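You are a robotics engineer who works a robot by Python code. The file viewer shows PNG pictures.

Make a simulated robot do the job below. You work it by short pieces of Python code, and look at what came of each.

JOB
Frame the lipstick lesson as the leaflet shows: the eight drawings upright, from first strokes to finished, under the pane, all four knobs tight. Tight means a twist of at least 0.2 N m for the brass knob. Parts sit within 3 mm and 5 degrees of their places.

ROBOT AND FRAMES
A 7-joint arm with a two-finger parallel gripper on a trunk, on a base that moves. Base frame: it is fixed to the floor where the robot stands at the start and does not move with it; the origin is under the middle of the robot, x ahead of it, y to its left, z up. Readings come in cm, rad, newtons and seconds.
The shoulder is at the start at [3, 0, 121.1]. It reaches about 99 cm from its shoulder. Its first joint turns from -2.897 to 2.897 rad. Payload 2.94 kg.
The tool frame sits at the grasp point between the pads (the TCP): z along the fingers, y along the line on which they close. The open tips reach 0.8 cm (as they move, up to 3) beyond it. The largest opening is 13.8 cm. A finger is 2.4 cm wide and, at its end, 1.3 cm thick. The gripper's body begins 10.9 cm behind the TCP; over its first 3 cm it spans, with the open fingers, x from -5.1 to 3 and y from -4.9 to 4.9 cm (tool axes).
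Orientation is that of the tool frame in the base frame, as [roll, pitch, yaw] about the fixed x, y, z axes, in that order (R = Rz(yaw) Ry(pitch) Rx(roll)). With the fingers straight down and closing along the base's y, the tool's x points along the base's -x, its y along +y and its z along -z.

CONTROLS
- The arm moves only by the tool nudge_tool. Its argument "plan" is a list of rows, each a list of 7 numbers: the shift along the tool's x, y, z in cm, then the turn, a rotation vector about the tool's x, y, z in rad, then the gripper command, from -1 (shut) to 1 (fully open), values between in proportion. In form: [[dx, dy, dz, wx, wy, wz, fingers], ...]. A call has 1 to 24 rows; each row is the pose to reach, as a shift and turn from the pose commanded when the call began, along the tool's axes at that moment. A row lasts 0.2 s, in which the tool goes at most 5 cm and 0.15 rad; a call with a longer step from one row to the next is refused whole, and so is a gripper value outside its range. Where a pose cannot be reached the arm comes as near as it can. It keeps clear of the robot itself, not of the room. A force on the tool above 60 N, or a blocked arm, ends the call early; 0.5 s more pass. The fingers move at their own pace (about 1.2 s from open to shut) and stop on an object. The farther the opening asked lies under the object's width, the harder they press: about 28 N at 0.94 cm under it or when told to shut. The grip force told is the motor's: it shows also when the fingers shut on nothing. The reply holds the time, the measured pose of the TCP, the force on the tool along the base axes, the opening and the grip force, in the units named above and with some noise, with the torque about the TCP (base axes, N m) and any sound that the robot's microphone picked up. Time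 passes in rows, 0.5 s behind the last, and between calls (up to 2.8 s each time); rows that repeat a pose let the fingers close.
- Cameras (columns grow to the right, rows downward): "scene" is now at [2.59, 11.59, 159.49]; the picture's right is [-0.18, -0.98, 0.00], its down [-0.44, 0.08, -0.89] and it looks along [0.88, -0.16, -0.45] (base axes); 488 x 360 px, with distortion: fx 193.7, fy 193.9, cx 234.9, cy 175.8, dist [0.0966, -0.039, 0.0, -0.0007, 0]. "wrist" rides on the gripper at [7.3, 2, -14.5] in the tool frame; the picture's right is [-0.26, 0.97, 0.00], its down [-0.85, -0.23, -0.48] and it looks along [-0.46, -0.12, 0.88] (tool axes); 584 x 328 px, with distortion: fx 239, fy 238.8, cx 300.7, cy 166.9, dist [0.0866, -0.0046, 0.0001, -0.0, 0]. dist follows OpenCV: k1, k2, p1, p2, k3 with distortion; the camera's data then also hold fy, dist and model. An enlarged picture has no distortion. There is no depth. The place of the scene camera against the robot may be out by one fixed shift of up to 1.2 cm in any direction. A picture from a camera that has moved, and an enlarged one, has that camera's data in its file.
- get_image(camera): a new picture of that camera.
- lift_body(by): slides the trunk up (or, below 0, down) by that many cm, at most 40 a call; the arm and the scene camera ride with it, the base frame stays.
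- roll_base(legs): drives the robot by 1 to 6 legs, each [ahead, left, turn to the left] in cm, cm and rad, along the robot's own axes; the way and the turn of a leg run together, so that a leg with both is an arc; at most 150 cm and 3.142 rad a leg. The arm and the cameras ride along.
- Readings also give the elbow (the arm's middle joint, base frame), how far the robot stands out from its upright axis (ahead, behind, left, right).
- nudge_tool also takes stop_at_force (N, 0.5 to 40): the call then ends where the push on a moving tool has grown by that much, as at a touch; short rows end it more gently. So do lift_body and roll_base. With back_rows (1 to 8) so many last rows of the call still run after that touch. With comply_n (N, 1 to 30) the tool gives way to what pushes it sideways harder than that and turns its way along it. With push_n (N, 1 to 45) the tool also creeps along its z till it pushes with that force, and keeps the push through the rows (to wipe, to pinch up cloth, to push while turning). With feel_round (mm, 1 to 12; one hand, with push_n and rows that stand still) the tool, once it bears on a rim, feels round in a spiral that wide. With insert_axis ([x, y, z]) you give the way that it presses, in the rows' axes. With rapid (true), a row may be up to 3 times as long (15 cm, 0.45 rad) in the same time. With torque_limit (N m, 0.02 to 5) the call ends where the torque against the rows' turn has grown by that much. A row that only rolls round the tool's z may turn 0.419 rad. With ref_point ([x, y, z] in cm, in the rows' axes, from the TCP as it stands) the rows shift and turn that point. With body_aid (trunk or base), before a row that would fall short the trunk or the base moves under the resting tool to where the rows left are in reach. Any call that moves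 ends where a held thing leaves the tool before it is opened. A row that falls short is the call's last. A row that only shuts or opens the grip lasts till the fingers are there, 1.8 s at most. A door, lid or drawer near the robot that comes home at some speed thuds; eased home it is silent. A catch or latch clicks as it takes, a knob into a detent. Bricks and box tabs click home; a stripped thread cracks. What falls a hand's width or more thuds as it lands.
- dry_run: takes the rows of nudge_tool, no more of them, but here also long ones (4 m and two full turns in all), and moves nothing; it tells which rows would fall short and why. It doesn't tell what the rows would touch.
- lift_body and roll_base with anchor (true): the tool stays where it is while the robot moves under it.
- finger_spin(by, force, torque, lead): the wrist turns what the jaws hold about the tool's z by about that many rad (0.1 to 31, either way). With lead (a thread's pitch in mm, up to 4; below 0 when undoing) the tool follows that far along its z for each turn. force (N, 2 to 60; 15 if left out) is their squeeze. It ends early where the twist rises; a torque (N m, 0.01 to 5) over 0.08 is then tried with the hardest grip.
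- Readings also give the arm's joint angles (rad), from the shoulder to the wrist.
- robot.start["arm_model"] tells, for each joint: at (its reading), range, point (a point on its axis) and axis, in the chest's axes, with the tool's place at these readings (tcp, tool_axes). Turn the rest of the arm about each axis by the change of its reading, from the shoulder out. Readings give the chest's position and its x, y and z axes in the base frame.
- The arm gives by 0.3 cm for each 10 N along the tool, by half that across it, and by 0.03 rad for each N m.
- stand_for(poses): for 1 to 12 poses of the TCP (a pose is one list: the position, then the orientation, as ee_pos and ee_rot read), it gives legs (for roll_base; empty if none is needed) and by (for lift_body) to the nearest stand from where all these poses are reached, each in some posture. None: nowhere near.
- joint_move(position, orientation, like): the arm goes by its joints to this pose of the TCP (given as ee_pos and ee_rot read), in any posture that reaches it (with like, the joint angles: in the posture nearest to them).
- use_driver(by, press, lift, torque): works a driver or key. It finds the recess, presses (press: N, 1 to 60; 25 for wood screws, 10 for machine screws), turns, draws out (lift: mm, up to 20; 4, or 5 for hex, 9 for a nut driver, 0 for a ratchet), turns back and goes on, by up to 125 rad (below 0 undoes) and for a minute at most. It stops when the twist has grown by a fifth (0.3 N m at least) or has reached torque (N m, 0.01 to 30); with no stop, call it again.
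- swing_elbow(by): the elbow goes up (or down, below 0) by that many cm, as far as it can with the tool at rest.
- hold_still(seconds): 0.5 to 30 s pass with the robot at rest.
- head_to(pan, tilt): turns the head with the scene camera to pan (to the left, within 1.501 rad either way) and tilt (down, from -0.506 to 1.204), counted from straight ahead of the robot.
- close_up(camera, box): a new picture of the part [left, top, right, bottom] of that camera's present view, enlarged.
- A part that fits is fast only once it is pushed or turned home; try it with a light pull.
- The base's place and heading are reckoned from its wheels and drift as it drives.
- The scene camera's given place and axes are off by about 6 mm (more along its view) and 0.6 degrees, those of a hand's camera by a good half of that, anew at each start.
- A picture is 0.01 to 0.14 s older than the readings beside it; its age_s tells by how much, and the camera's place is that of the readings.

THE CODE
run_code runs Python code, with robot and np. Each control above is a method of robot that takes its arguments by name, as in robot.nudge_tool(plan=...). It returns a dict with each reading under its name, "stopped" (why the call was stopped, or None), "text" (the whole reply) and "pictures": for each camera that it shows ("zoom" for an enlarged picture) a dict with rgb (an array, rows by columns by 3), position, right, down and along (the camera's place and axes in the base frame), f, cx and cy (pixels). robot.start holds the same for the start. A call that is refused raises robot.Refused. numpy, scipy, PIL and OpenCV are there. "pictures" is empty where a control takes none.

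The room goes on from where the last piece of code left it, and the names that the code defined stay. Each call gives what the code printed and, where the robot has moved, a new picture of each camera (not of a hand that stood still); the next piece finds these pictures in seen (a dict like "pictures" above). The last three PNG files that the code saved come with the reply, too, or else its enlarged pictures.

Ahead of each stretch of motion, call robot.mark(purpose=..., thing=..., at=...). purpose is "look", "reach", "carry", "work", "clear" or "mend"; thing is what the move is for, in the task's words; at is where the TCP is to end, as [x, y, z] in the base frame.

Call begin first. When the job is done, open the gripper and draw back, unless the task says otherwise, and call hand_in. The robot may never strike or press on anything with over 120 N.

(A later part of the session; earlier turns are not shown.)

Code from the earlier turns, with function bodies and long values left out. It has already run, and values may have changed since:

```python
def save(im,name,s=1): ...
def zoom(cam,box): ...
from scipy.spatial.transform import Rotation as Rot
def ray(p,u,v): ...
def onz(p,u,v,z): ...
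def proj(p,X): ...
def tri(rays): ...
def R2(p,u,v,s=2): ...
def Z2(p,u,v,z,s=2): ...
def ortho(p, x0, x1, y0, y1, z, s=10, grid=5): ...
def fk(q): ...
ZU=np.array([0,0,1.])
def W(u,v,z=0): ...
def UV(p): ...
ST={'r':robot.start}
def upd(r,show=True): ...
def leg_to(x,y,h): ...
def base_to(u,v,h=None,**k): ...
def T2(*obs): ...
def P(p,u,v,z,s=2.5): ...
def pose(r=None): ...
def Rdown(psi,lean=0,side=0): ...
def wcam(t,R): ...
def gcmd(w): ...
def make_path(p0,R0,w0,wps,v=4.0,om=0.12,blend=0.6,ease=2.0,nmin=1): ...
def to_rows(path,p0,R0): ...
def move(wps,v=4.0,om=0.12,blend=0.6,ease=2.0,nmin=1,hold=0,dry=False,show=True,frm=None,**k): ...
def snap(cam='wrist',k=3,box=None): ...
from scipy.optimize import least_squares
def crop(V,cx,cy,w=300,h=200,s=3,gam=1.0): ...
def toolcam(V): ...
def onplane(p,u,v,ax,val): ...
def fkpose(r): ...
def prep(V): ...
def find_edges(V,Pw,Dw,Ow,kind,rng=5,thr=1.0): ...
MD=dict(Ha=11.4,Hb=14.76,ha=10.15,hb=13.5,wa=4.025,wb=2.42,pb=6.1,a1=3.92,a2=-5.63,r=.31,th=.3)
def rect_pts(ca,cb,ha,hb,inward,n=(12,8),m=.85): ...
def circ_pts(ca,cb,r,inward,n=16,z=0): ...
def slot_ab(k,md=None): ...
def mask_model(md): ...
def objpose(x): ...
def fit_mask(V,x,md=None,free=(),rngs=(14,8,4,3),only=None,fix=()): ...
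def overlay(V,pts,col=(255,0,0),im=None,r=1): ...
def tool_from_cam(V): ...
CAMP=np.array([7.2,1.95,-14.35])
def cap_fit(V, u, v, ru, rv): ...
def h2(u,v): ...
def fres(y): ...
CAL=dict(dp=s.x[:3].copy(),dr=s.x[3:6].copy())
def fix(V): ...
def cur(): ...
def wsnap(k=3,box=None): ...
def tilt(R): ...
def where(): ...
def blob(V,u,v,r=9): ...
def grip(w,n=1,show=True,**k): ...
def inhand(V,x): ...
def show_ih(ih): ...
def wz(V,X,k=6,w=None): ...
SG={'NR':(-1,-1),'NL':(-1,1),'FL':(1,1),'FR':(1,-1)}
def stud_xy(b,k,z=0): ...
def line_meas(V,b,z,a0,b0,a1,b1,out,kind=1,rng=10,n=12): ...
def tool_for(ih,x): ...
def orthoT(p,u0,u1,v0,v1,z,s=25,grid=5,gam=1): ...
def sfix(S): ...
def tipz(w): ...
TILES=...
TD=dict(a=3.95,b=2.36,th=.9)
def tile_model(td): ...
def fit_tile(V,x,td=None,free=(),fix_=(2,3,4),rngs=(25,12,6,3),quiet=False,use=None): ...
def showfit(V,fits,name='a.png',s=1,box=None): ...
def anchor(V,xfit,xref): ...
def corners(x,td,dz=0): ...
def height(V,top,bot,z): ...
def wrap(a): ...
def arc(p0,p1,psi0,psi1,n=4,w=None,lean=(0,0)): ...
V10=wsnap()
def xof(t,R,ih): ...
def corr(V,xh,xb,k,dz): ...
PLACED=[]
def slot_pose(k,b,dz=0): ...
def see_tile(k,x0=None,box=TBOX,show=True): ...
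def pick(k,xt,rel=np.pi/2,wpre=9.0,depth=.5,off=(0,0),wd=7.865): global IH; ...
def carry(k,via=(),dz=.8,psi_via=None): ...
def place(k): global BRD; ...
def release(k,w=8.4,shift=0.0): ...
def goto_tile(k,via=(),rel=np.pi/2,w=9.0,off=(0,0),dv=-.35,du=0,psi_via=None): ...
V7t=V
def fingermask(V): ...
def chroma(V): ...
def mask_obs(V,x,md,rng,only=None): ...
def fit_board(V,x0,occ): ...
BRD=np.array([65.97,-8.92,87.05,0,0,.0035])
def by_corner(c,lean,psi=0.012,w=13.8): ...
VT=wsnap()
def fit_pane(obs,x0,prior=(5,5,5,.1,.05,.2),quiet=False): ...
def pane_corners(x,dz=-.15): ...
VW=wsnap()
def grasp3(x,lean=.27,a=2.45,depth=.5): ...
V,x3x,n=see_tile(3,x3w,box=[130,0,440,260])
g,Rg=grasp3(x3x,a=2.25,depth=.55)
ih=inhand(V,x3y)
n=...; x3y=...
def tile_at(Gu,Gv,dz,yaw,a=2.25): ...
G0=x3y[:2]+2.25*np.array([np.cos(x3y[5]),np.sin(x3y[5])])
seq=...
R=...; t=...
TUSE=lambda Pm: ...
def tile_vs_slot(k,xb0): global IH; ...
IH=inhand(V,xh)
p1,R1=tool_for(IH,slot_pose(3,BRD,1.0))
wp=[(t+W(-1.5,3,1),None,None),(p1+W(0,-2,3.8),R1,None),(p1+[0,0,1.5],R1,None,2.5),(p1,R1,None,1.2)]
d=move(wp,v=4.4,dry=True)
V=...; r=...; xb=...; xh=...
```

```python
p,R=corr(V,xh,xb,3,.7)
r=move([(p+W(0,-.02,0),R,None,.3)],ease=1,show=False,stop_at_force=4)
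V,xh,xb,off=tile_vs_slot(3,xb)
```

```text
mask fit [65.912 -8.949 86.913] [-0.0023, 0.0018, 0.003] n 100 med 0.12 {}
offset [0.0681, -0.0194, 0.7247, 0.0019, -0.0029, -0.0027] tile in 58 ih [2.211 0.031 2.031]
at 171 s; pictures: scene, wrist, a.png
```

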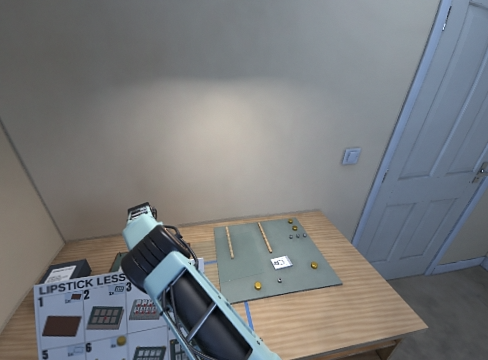

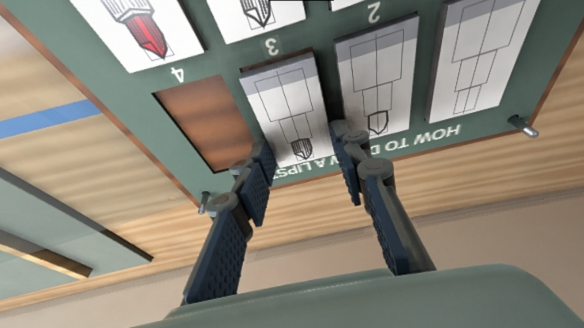

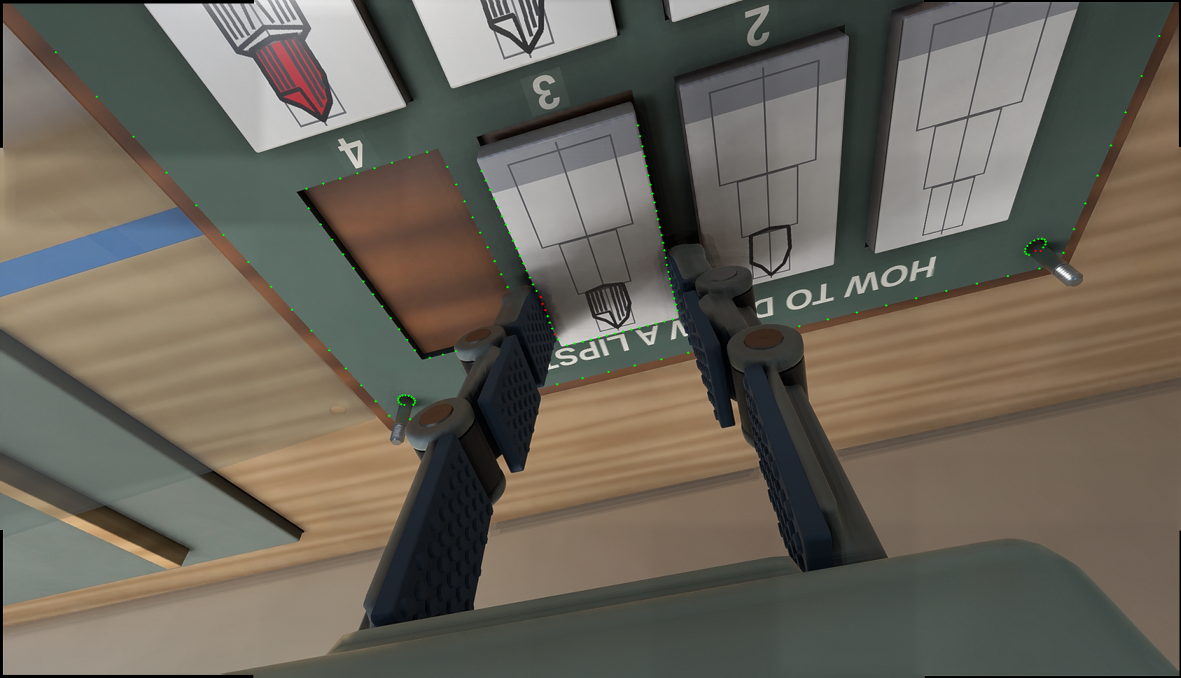

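```python
p,R=corr(V,xh,xb,3,.52);p=p+W(0,-.02,0)
r=move([(p,R,None,.2),(p-[0,0,.62],None,None,.22)],blend=.2,ease=1,stop_at_force=4)
V,xh,xb,off=tile_vs_slot(3,xb)
```

```text
t 172.2 stopped stopped in row 5: the force on the tool changed by as much as was asked; the commanded pose now lies on the row's line, as far along as the tool got pos [72.41, -2.25, 90.1] uvz [ 71.472 -11.832  90.1  ] rot [3.136, 0.28, -2.997] F [0.2, 0.8, -0.7] T [0.02, -0.01, 0.01] open 4.77 22.1 q [-0.73, 1.279, -0.489, 0.824, 0.412, 0.869, 0.389] base [9.73, -46.5, 0.138] chest [9.36, -46.43, 121.1]
   ["joints allow a turn about the tool's z of: [2.793, -3.84]", "stopped in row 5: the force on the tool changed by as much as was asked; the commanded pose now lies on the row's line, as far along as the tool got"]
mask fit [65.889 -8.907 86.935] [0.0015, 0.0022, 0.0031] n 94 med 0.12 {}
offset [-0.0245, -0.0291, 0.037, 0.0011, 0.0002, 0.0027] tile in 54 ih [2.225 0.033 2.016]
at 172 s; pictures: scene, wrist, a.png
```

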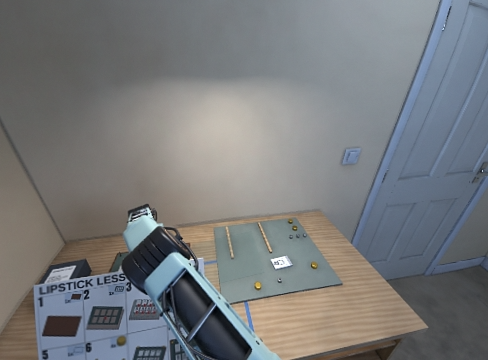

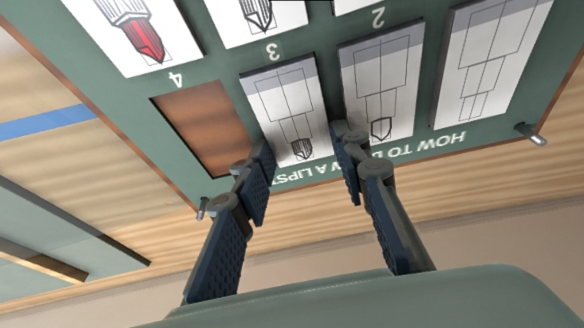

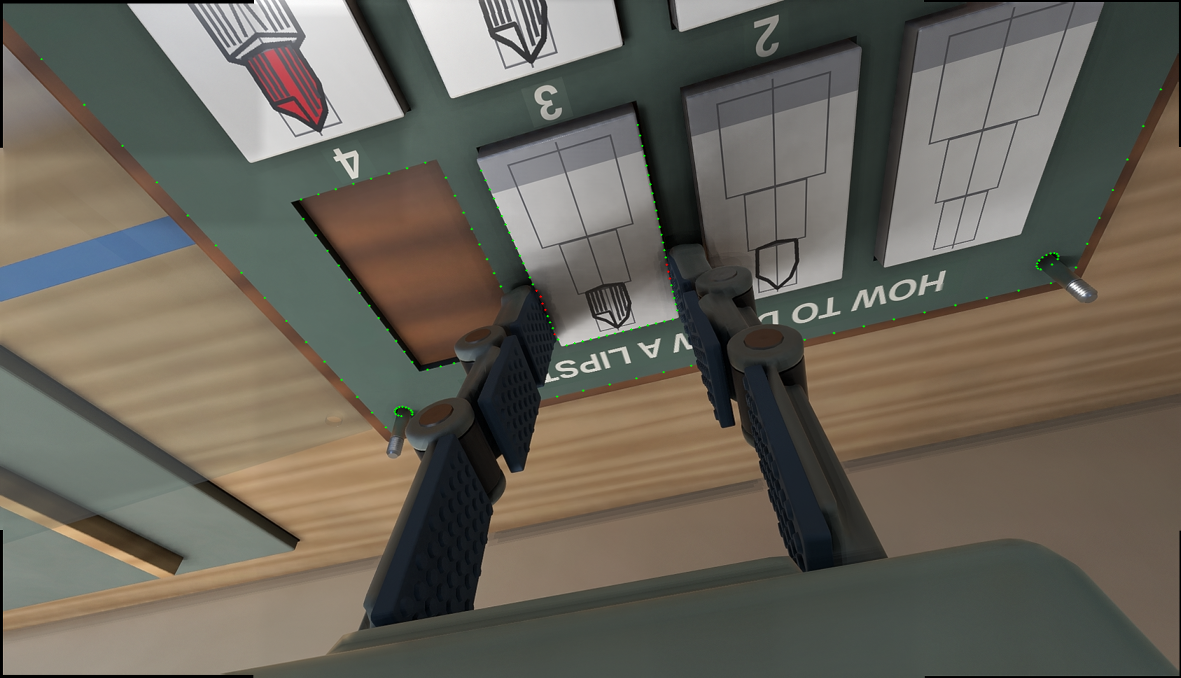

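```python
PLACED.append(3);TUSE=None;BRD=np.array([65.92,-8.9,86.98,0,0,.0035])
t,R=cur();robot.mark(purpose='clear',thing='drawing 3',at=(t+[0,0,4]).tolist())
ST['w']=5.15;r=move([(t+W(0,-.13,.02),None,5.15)],nmin=2,show=False);print(r['ft_force'],r['opening'])
TILES[4]=(60.3,-64.5,1.665)
r=goto_tile(4,via=[W(64,-42,95.5)],rel=-np.pi/2,off=(0,-.7),dv=0)
V,xt,n=see_tile(4);print(inhand(V,xt)[0])
SC2=sfix(snap('scene',6,[105,235,190,275]));save(SC2['rgb'],'b.png',2)
```

```text
[0.2, -0.6, -0.1] 5.11
t 176.9 stopped None pos [69.08, -55.73, 91.1] uvz [ 61.08  -64.398  91.1  ] rot [3.14, 0.003, -2.915] F [0.4, -0.2, -0.2] T [-0.01, 0.01, 0.0] open 9.04 0.1 q [0.082, 0.929, -0.346, 1.463, 0.389, 0.815, -0.658] base [9.73, -46.5, 0.138] chest [9.36, -46.43, 121.08]
   ["joints allow a turn about the tool's z of: [4.014, -3.142]"]
tile fit [ 60.225 -64.6    86.797] [0.0, 0.0, 1.6648] n 76 med 0.12 in 76 {}
[ 0.864 -0.086  4.198]
at 177 s; pictures: scene, wrist, a.png, b.png
```

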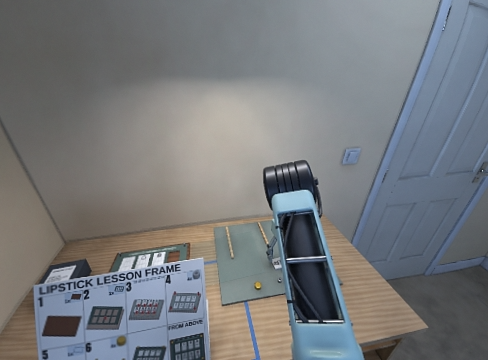

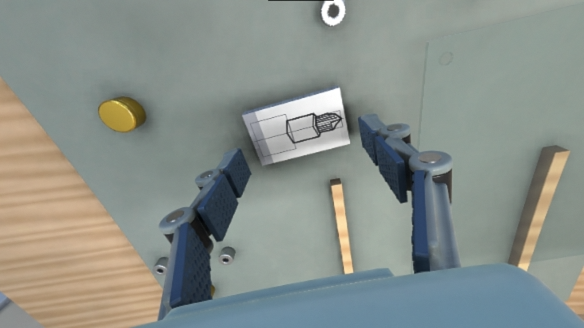

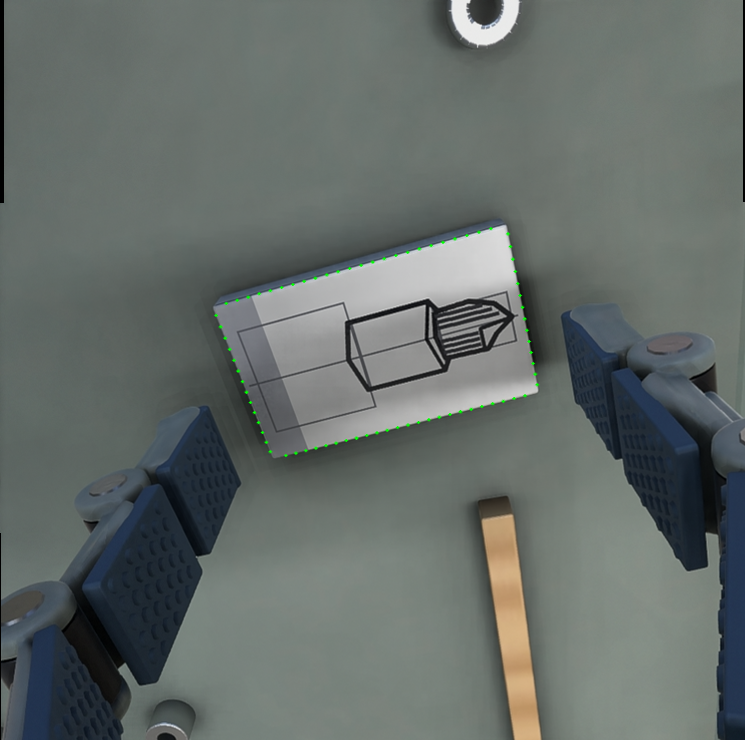

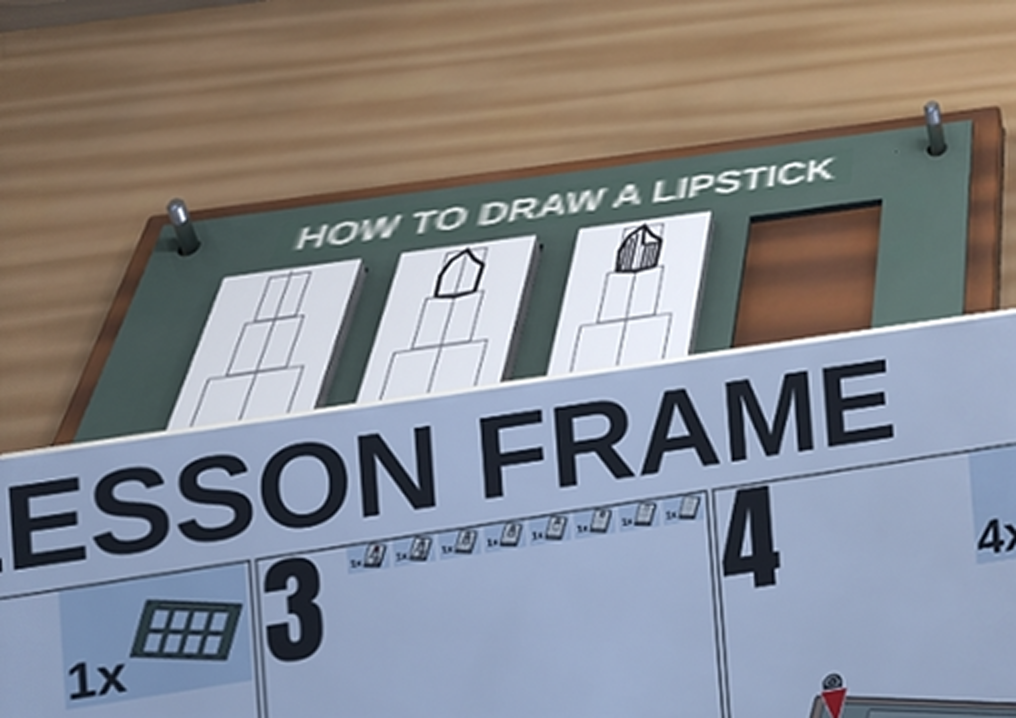

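```python
ok=pick(4,xt,rel=-np.pi/2,depth=.47,off=(0,-.7))
if ok:
    r=carry(4,via=[W(65,-42,95.5)],dz=1.0)
    V,xh,xb,off=tile_vs_slot(4,BRD)
    for k in (3,7,8):
        x,_,f=fit_tile(V,slot_pose(k,xb),fix_=(3,4),rngs=(10,6,3),quiet=True);print(k,x-slot_pose(k,xb),(abs(f[1])<1).sum())
```

```text
tile fit [ 60.082 -64.563  86.925] [0.0, 0.0, 1.6642] n 76 med 0.15 in 76 {}
before shutting [0.615 0.041 2.086] None
tile fit [ 60.199 -64.648  86.923] [0.0, 0.0, 1.6645] n 76 med 0.17 in 72 {}
held [0.617 0.027 2.089] 8.01 16.9
t 183.6 stopped None pos [71.65, -9.27, 90.52] uvz [ 69.788 -18.69   90.52 ] rot [3.138, -0.004, 1.71] F [0.1, 0.4, 0.2] T [0.01, 0.03, 0.01] open 8.01 17.1 q [-0.604, 1.375, -0.667, 0.623, 0.691, 1.269, 1.784] base [9.73, -46.5, 0.138] chest [9.38, -46.47, 121.15]
   ["joints allow a turn about the tool's z of: [1.222, -5.061]"]
mask fit [66.182 -8.822 87.13 ] [0.0008, 0.002, 0.0053] n 48 med 0.08 {}
offset [-0.2077, -0.229, 0.7497, 0.0017, 0.0034, -0.0058] tile in 76 ih [0.607 0.025 2.117]
3 [ 0.049 -0.075 -0.029  0.     0.     0.001] 62
7 [-0.034 -0.039  0.011  0.     0.    -0.001] 75
8 [-0.009  0.008 -0.027  0.     0.    -0.002] 60
at 184 s; pictures: scene, wrist, a.png
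```

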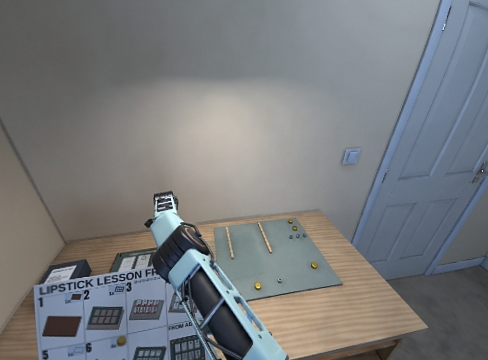

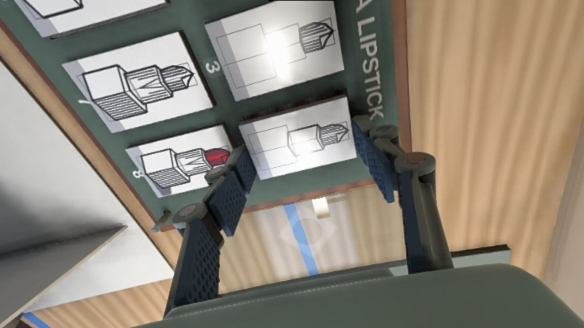

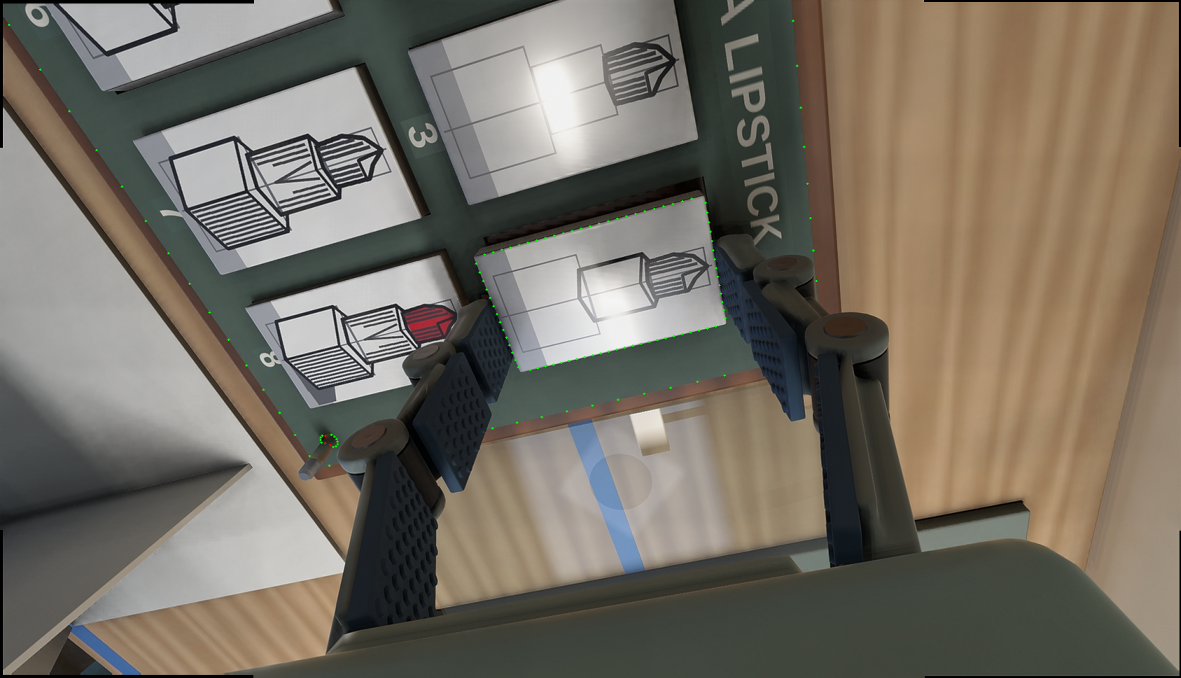

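```python
BRD=np.r_[xb[:3],0,0,xb[5]]
ok=place(4);print(ok)
```

```text
mask fit [66.183 -8.824 87.129] [0.0009, 0.0023, 0.0053] n 48 med 0.08 {}
offset [-0.2085, -0.2265, 0.7516, 0.0017, 0.0034, -0.0057] tile in 76 ih [0.607 0.025 2.117]
mask fit [66.197 -8.707 87.033] [0.0019, 0.0016, 0.0047] n 45 med 0.1 {}
offset [0.0579, 0.0155, 0.5155, 0.0012, 0.0008, 0.0026] tile in 76 ih [0.607 0.025 2.117]
t 185.7 stopped stopped in row 4: the force on the tool changed by as much as was asked; the commanded pose now lies on the row's line, as far along as the tool got pos [71.89, -8.98, 90.18] uvz [ 70.064 -18.434  90.18 ] rot [3.136, -0.006, 1.719] F [-0.7, 0.4, -0.5] T [-0.01, -0.02, -0.02] open 8.01 16.9 q [-0.592, 1.403, -0.663, 0.571, 0.688, 1.283, 1.796] base [9.73, -46.5, 0.138] chest [9.38, -46.47, 121.15]
   ["joints allow a turn about the tool's z of: [1.222, -5.061]", "stopped in row 4: the force on the tool changed by as much as was asked; the commanded pose now lies on the row's line, as far along as the tool got"]
mask fit [66.153 -8.671 87.056] [0.0023, 0.0026, 0.0056] n 47 med 0.1 {}
offset [0.0092, 0.1288, 0.2853, 0.0025, 0.0022, 0.0027] tile in 76 ih [0.6   0.021 2.128]
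NOT SEATED
False
at 186 s; pictures: scene, wrist, a.png
```

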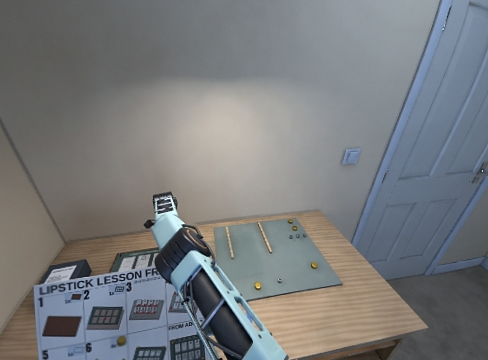

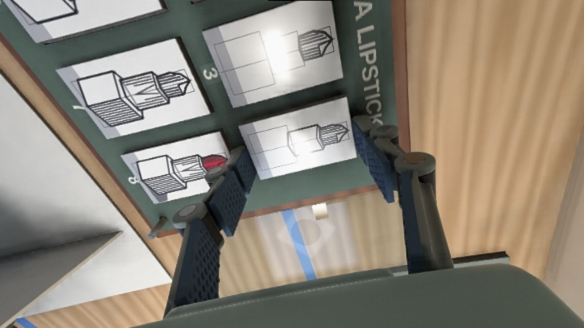

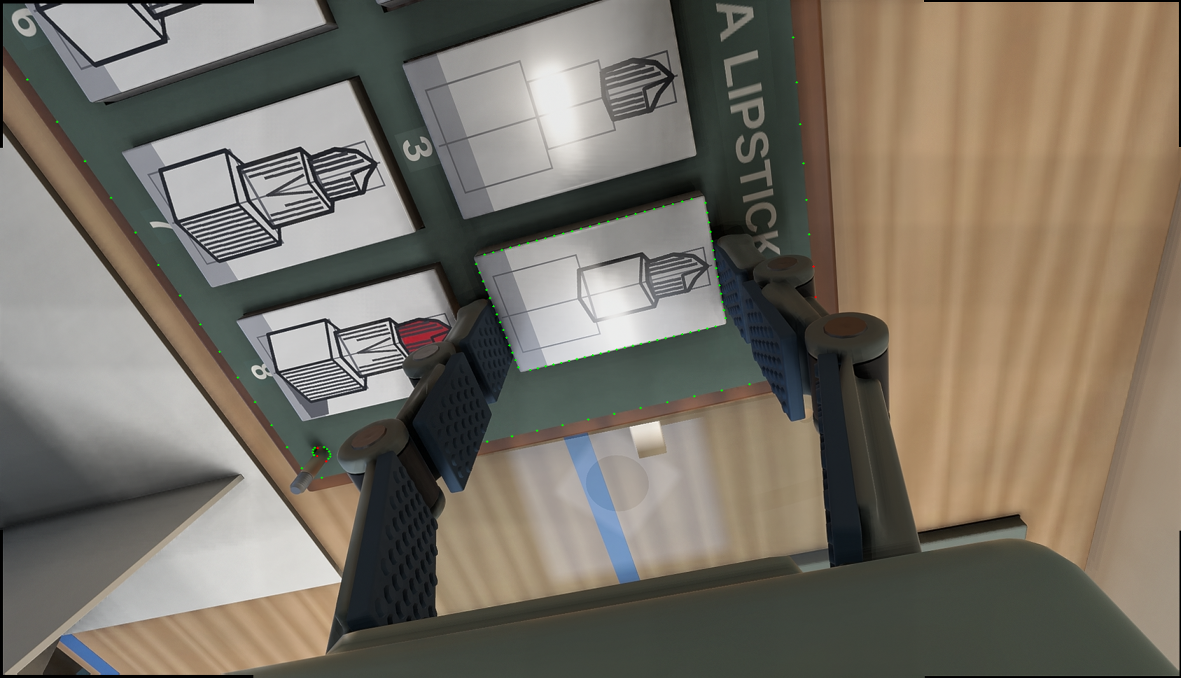

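```python
V,xh,xb,off=ST['last']
p,R=corr(V,xh,xb,4,.30);p=p+W(0,-.02,0)
r=move([(p,R,None,.1),(p-[0,0,.42],None,None,.2)],blend=.2,ease=1,stop_at_force=5)
V,xh,xb,off=tile_vs_slot(4,xb)
```

```text
t 186.9 stopped None pos [71.76, -9.15, 89.68] uvz [ 69.913 -18.585  89.68 ] rot [3.138, -0.006, 1.719] F [-0.4, 0.3, 0.1] T [0.01, 0.02, 0.03] open 8.01 17.2 q [-0.593, 1.401, -0.661, 0.586, 0.688, 1.272, 1.789] base [9.73, -46.5, 0.138] chest [9.39, -46.46, 121.15]
   ["joints allow a turn about the tool's z of: [1.222, -5.061]"]
mask fit [66.22  -8.725 87.076] [0.0015, 0.0023, 0.005] n 46 med 0.07 {}
offset [-0.0552, -0.0845, -0.0532, 0.0013, 0.0025, 0.0026] tile in 76 ih [0.602 0.022 2.126]
at 187 s; pictures: scene, wrist, a.png
```

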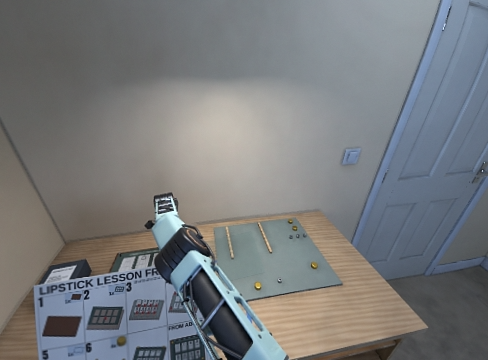

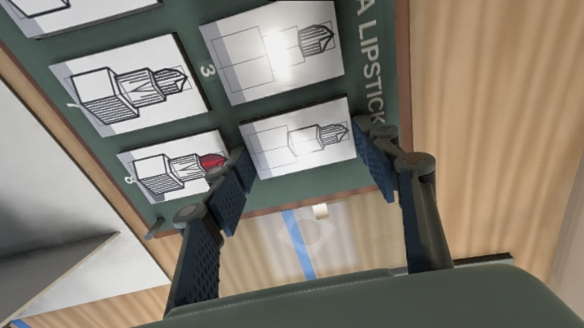

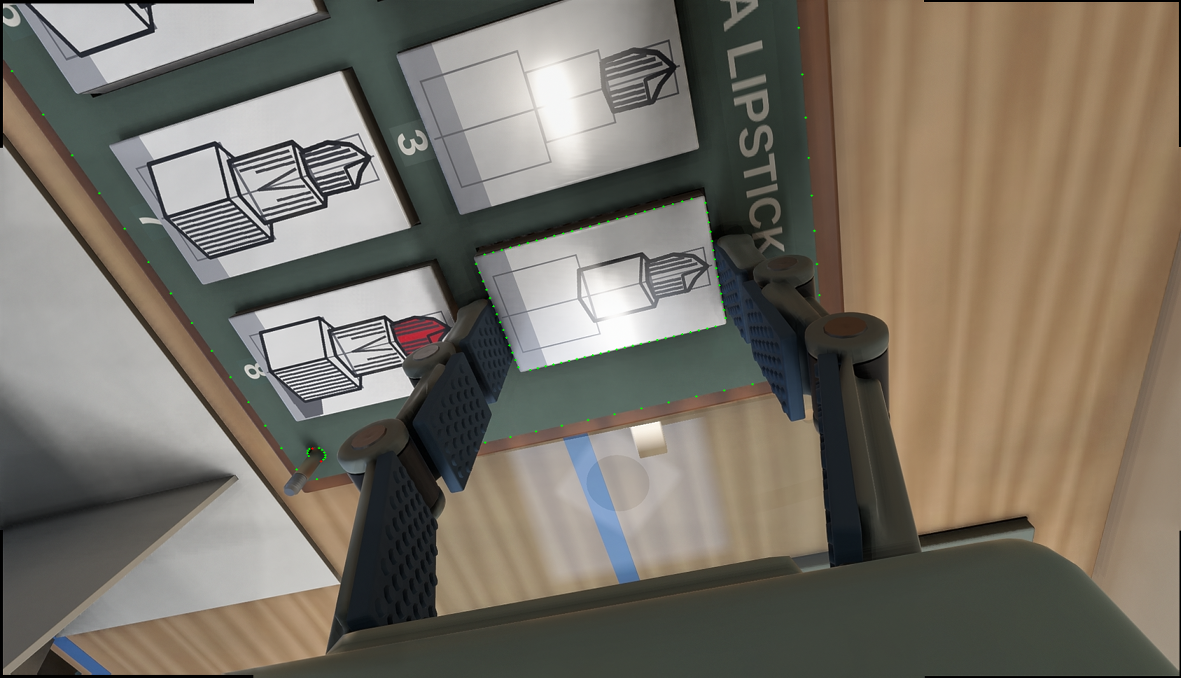

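```python
PLACED.append(4)
def cyl_model(V,c,cd,ax=ZU):
    """points of a cylinder standing along ax with top centre c: top rim, hole, visible bottom arc"""
    d=V['position']-c;e1=d-(d@ax)*ax;e1/=np.linalg.norm(e1);e2=np.cross(ax,e1)
    def ring(r,dz,an,sg):
        e=np.outer(np.cos(an),e1)+np.outer(np.sin(an),e2);return c+dz*ax+r*e,np.cross(ax,e),e*sg
    parts=[ring(cd['ro'],0,np.radians(np.linspace(105,255,16)),1),ring(cd['rb'],-cd['h'],np.radians(np.linspace(-60,60,13)),1)]
    if cd.get('ri'): parts.append(ring(cd['ri'],0,np.radians(np.linspace(-100,100,14)),1))
    if cd.get('rf'): parts.append(ring(cd['rf'],0,np.radians(np.linspace(-70,70,12)),1))
    tag=np.concatenate([np.full(len(p[0]),i) for i,p in enumerate(parts)])
    return [np.vstack([p[i] for p in parts]) for i in range(3)]+[tag]
def fit_cyl(V,x,cd,free=(),fixz=True,rngs=(8,5,3),ax=ZU,tags=(0,1,2),quiet=False):
    cd=dict(cd);x=np.array(x,float);nx=2 if fixz else 3
    for rng in rngs:
        Pw,D,O,tag=cyl_model(V,W(*x),cd,ax);kind=np.where((tag==2)&bool(cd.get('ri')),1,0)
        m,n,ok=find_edges(V,Pw,D,O,kind,rng,thr=1.5);ok&=np.isin(tag,tags)
        def res(y):
            xx=x.copy();xx[:nx]=y[:nx];d=dict(cd);d.update(zip(free,y[nx:]))
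            return ((proj(V,cyl_model(V,W(*xx),d,ax)[0][ok])-m[ok])*n[ok]).sum(1)
        s=least_squares(res,np.r_[x[:nx],[cd[k] for k in free]],loss='cauchy',f_scale=max(.4,rng/6));x[:nx]=s.x[:nx];cd.update(zip(free,s.x[nx:]))
    if not quiet: print('cyl',x,'n',ok.sum(),'in',(abs(s.fun)<1).sum(),'med',np.median(abs(s.fun)).round(2),{k:round(float(cd[k]),3) for k in free})
    return x,cd,(m[ok],s.fun)
SP=dict(ro=.72,rb=.72,ri=.33,h=1.2);KN=dict(ro=1.15,rb=1.2,h=1.55)
fs=[]
for uv in [(541,421),(475,294),(393,143)]:
    x,cd,f=fit_cyl(V7t,UV(onz(V7t,*uv,86.933+.22)),SP,free=('ro','ri','h'));fs.append(f)
for uv in [(260,312),(85,365)]:
    x,cd,f=fit_cyl(V7t,UV(onz(V7t,*uv,86.933+.6)),KN,free=('ro','rb','h'),rngs=(12,8,5,3));fs.append(f)
showfit(V7t,fs,box=(0,80,640,470),s=2)
for uv,Vx,zt in [((298,196),VT,86.868),((324,674),VW,86.859)]:
    x,cd,f=fit_cyl(Vx,UV(onz(Vx,*uv,zt+.22)),SP,free=('ro','ri','h'))
for V_,uv,zt in [(VW,(78,418),86.859),(V10,(755,97),86.93),(VT,(1408,595),86.868),(VT,(1602,555),86.868)]:
    x,cd,f=fit_cyl(V_,UV(onz(V_,*uv,zt+.6)),KN,free=('ro','rb','h'),rngs=(12,8,5,3))
```

```text
cyl [ 73.535 -75.343  87.153] n 43 in 42 med 0.1 {'ro': 0.716, 'ri': 0.343, 'h': 1.298}
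cyl [ 73.568 -78.984  87.153] n 43 in 41 med 0.09 {'ro': 0.713, 'ri': 0.346, 'h': 1.316}
cyl [ 73.599 -82.625  87.153] n 42 in 40 med 0.1 {'ro': 0.713, 'ri': 0.346, 'h': 1.31}
cyl [ 78.841 -80.029  87.533] n 29 in 29 med 0.09 {'ro': 1.201, 'rb': 1.193, 'h': 1.381}
cyl [ 84.23  -79.982  87.533] n 29 in 29 med 0.18 {'ro': 1.18, 'rb': 1.192, 'h': 1.409}
cyl [ 53.045 -60.878  87.088] n 42 in 36 med 0.16 {'ro': 0.715, 'ri': 0.352, 'h': 1.29}
cyl [ 53.157 -60.529  87.079] n 43 in 36 med 0.22 {'ro': 0.707, 'ri': 0.339, 'h': 1.244}
cyl [ 52.529 -51.392  87.459] n 29 in 26 med 0.24 {'ro': 1.209, 'rb': 1.195, 'h': 1.348}
cyl [ 51.659 -51.54   87.53 ] n 29 in 29 med 0.09 {'ro': 1.085, 'rb': 1.094, 'h': 0.257}
cyl [ 79.055 -79.486  87.468] n 29 in 29 med 0.09 {'ro': 1.189, 'rb': 1.203, 'h': 1.39}
cyl [ 84.449 -79.458  87.468] n 29 in 29 med 0.16 {'ro': 1.171, 'rb': 1.19, 'h': 1.431}
at 187 s; pictures: a.png
```

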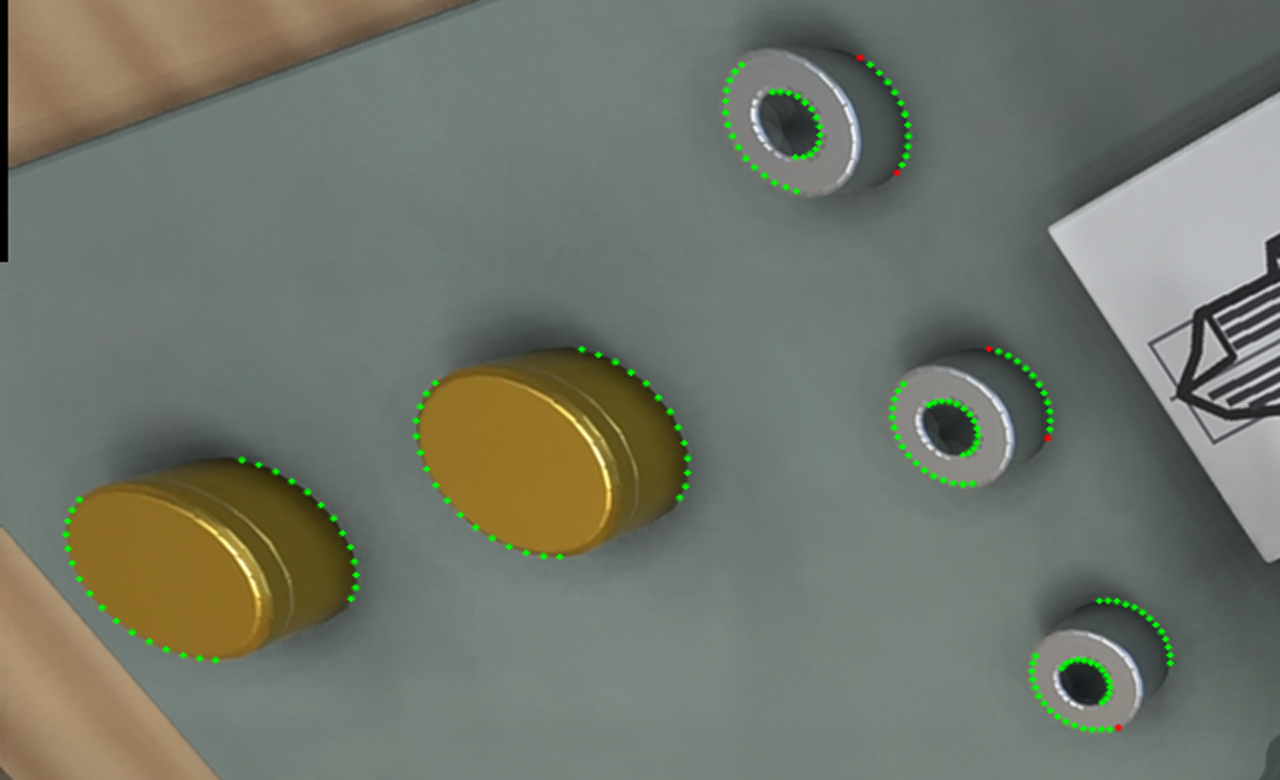

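```python
SP=dict(ro=.715,rb=.72,ri=.345,h=1.29);KN=dict(ro=1.17,rb=1.2,h=1.42)
def asm_model(tiles=True):
    P0,D0,O0=rect_pts(0,0,MD['Ha'],MD['Hb'],False,(30,36),.97);Ps=[P0];Ds=[D0];Os=[O0];tg=[np.zeros(len(P0),int)]
    for k in range(1,9):
        P1,D1,O1=rect_pts(*slot_ab(k),TD['a'],TD['b'],False,(10,6),.85);P1[:,2]=.565;P1[:,:2]+=TOFF.get(k,(0,0))
        Ps.append(P1);Ds.append(D1);Os.append(O1);tg.append(np.full(len(P1),k))
    return np.vstack(Ps),np.vstack(Ds),np.vstack(Os),np.concatenate(tg)
TOFF={1:(0,.02),2:(.04,-.03),3:(0.0,-.05),4:(-.05,-.07),5:(-.035,-.04),6:(.03,.01),7:(-.045,-.02),8:(0,.015)}
def fit_asm(V,x0,rngs=(30,16,9,5,3),quiet=False):
    x=np.array(x0,float);x[3:5]=0;Pm,D,O,tag=asm_model();fm=fingermask(V)
    for rng in rngs:
        p,R=objpose(x);Pw=Pm@R.T+p;Ow=O@R.T
        m,n,ok=find_edges(V,Pw,D@R.T,Ow,-1,rng,thr=4);m2,n2,ok2=find_edges(chroma(V),Pw,D@R.T,Ow,1,rng,thr=2.5)
        use=tag==0;m[use]=m2[use];ok[use]=ok2[use]
        facing=((V['position']-Pw)*Ow).sum(1)/np.linalg.norm(V['position']-Pw,axis=1)
        ok&=~((tag==0)&(facing>0.0));ok&=~((tag>0)&(facing>0)&(O[:,0]<-.5))
        ii=m.round().astype(int);ok&=(fm[ii[:,1].clip(0,fm.shape[0]-1),ii[:,0].clip(0,fm.shape[1]-1)]==0)
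        def res(y):
            p,R=objpose(y);return np.r_[((proj(V,Pm[ok]@R.T+p)-m[ok])*n[ok]).sum(1),y[3:5]/(.0005 if rng>6 else .002)]
        s=least_squares(res,x,loss='cauchy',f_scale=max(.8,rng/6));x=s.x
    e=s.fun[:-2]
    if not quiet: print('assembly',x[:3],x[3:].round(4).tolist(),'n',ok.sum(),'in',(abs(e)<1.5).sum(),'med',np.median(abs(e)).round(2))
    return x,(m[ok],e/1.5)
def stud_tip(xb,k):
    p,R=objpose(xb);return p+R@np.array([SG[k][0]*MD['ha']+SOFF[k][0],SG[k][1]*MD['hb']+SOFF[k][1],2.22])
SOFF={k:(0,0) for k in SG}
xa,f=fit_asm(V,xb)
def fly(g,R1,w,via=(),lift=5,last=2.8,psi_via=None,v=4.6,dry=False,ax=None,**k):
    t,R=cur();ax=ZU if ax is None else ax
    pts_=[t+[0,0,lift]]+[np.array(q) for q in via]+[g+ax*last]
    L=np.r_[0,np.cumsum([np.linalg.norm(a-b) for a,b in zip(pts_[1:],pts_[:-1])])];L=.05+.92*L/L[-1]
    rv=Rot.from_matrix(R1@R.T).as_rotvec()
    if psi_via is not None and rv[2]*psi_via<0: rv=rv*(1-2*np.pi/np.linalg.norm(rv))
    w0=ST['w']
    wp=[(t+[0,0,min(1.8,lift*.6)],None,None,1.6)]+[(q,Rot.from_rotvec(rv*s_).as_matrix()@R,None if (i==0 or w is None) else w0+(w-w0)*min(1,s_*1.3)) for i,(q,s_) in enumerate(zip(pts_,L))]+[(g,R1,w,1.5)]
    return move(wp,v=v,om=.145,dry=dry,**k)
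def by_pad(c,R,w): return c-R[:,2]*tipz(w)
release(4,8.4,shift=.1)
RS=Rdown(-np.pi/2,side=.15);s0=np.array([52.95,-60.75,87.1])
robot.mark(purpose='reach',thing='spacer',at=by_pad(W(*s0)-[0,0,.65],RS,1.4).tolist())
r=fly(by_pad(W(*s0)+[0,0,1.3],RS,2.8),RS,2.8,via=[W(62,-42,95.5)])
CBOX=[200,50,395,215]
V=wsnap(k=4,box=CBOX);x,_,f=fit_cyl(V,s0,SP,rngs=(25,15,8,4));x,_,f=fit_cyl(V,x,SP,fixz=False,rngs=(4,3));showfit(V,[f]);where()
```

```text
assembly [66.218 -8.728 87.077] [0.0017, 0.0014, 0.0046] n 168 in 157 med 0.25
t 191.4 stopped None pos [60.83, -53.95, 91.15] uvz [ 53.139 -61.54   91.15 ] rot [3.138, -0.147, 1.707] F [-1.1, 0.1, -0.8] T [0.01, 0.01, -0.03] open 2.75 0.1 q [-0.061, 0.862, -0.585, 1.763, 0.808, 0.846, 0.59] base [9.73, -46.5, 0.138] chest [9.38, -46.47, 121.19]
   ["joints allow a turn about the tool's z of: [2.618, -5.061]"]
cyl [ 52.757 -60.796  87.1  ] n 42 in 24 med 0.83 {}
cyl [ 52.826 -60.645  87.752] n 43 in 33 med 0.5 {}
tool [ 53.107 -61.549  91.132] psi,lean,side [-1.5673, 0.0016, 0.1478]
at 191 s; pictures: scene, wrist, a.png
```

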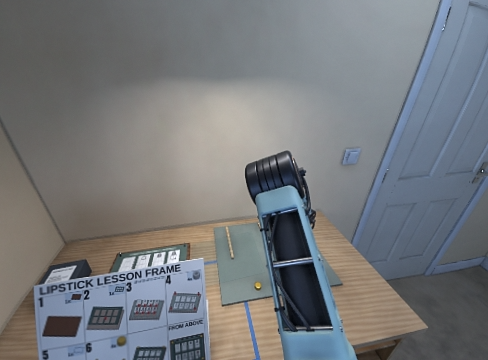

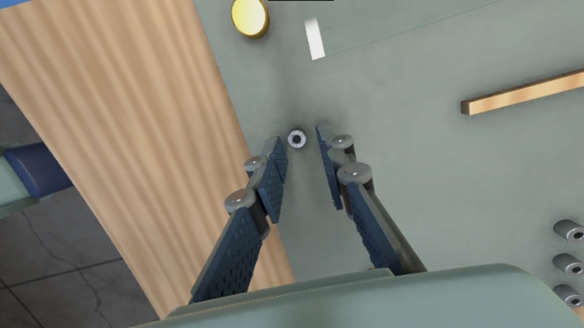

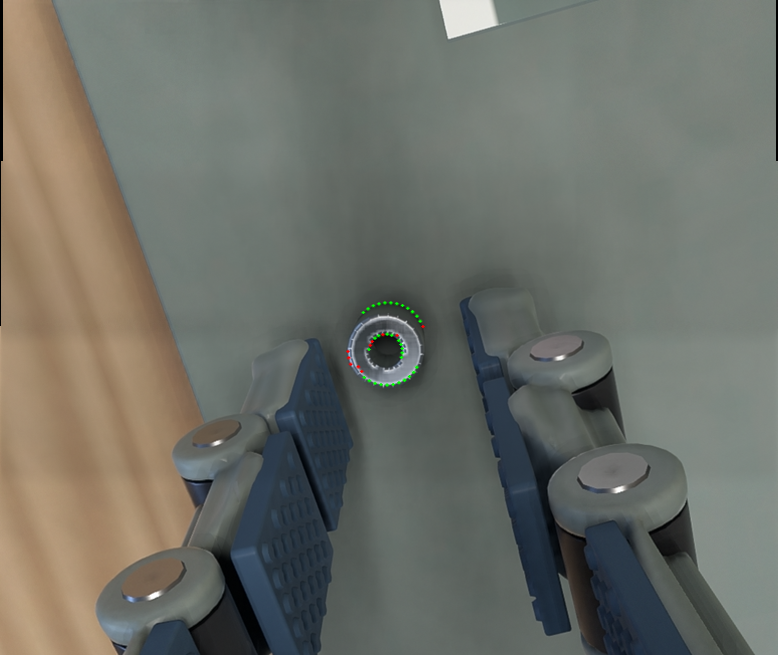

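```python
def zfix(V):
    """height noise of the picture's camera, judged from the reading beside it"""
    return .5*(V['tool'][0][2]-ST['r']['ee_pos'][2])
def see_cyl(x0,cd,ztop,rngs=(25,15,8,4),show=True,ax=ZU,tags=(0,1,2)):
    V=wsnap(k=4,box=CBOX);x,_,f=fit_cyl(V,[x0[0],x0[1],ztop+zfix(V)],cd,rngs=rngs,ax=ax,tags=tags)
    if show: showfit(V,[f])
    t,R=V['tool'];return V,x,R.T@(W(*x)-t),(abs(f[1])<1.5).sum()
def pick_cyl(x,R1,cd,ztop,depth,wgrip,wd):
    g=by_pad(W(*x)-[0,0,depth],R1,wd)
    r=move([(g+[0,0,.8],R1,None,1.0),(g,None,None,.6)],ease=1,blend=.3,stop_at_force=4,show=False)
    V,x,ih,n=see_cyl(x,cd,ztop,rngs=(12,8,4));print('before shutting',ih,r['stopped'])
    if r['stopped'] or n<20 or abs(ih[1])>.55 or abs(ih[0])>.6: print('NOT GRIPPED');return None
    r=grip(wgrip,show=False);print('opening',r['opening'],r['gripper_force'])
    t,R=V['tool'];x2=UV(t+R@np.array([ih[0],.025,ih[2]]))
    V,x,ih2,n=see_cyl(x2,cd,ztop,rngs=(8,4));print('held',ih2)
    zz=.5*(ih[2]+ih2[2]);c=CAMP+CAL['dp'];ih2=c+(ih2-c)*(zz-c[2])/(ih2[2]-c[2])
    return (ih2,V['tool'][1].T@ZU) if r['gripper_force']>6 else None
V,x,ih,n=see_cyl(s0,SP,87.1)
HC=pick_cyl(x,RS,SP,87.1,.65,.85,1.43)
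BRD=np.array([66.15,-8.8,87.05,0,0,.004])
def over_stud(k,R1,gap,cd=SP,xb=None):
    return stud_tip(BRD if xb is None else xb,k)+[0,0,gap+cd['h']]-R1@HC[0]
if HC:
    g=over_stud('NL',RS,1.1)
    d=fly(g,RS,None,via=[W(62,-42,96),W(62,-15,96)],last=1.5,dry=True)
    if 'every row' in d['text']:
        robot.mark(purpose='carry',thing='spacer',at=(g-[0,0,3]).tolist())
        r=fly(g,RS,None,via=[W(62,-42,96),W(62,-15,96)],last=1.5);print(r['elbow'])
        V=wsnap();xa,f=fit_asm(V,BRD);showfit(V,[f]);save(crop(V,860,380,200,200,4,.7),'b.png')
```

```text
cyl [ 52.755 -60.798  87.091] n 41 in 24 med 0.78 {}
cyl [ 52.915 -60.754  87.049] n 43 in 35 med 0.2 {}
before shutting [-0.002 -0.001  2.223] None
opening 1.54 16.6
cyl [ 52.94  -60.745  87.049] n 41 in 32 med 0.27 {}
held [0.015 0.035 2.216]
20 rows; every row is in reach
t 198.2 stopped None pos [54.82, 11.77, 94.23] uvz [55.897  4.396 94.23 ] rot [3.14, -0.151, 1.705] F [0.4, -1.2, 0.6] T [0.0, -0.01, 0.01] open 1.54 16.4 q [-0.958, 1.264, -0.588, 0.738, 0.73, 1.176, 2.077] base [9.73, -46.5, 0.138] chest [9.43, -46.43, 120.97]
   ["joints allow a turn about the tool's z of: [0.873, -5.411]"]
[30.25, -15.44, 129.24]
assembly [65.894 -8.469 87.115] [0.0002, 0.0006, 0.0061] n 159 in 137 med 0.22
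at 198 s; pictures: scene, wrist, a.png, b.png
```

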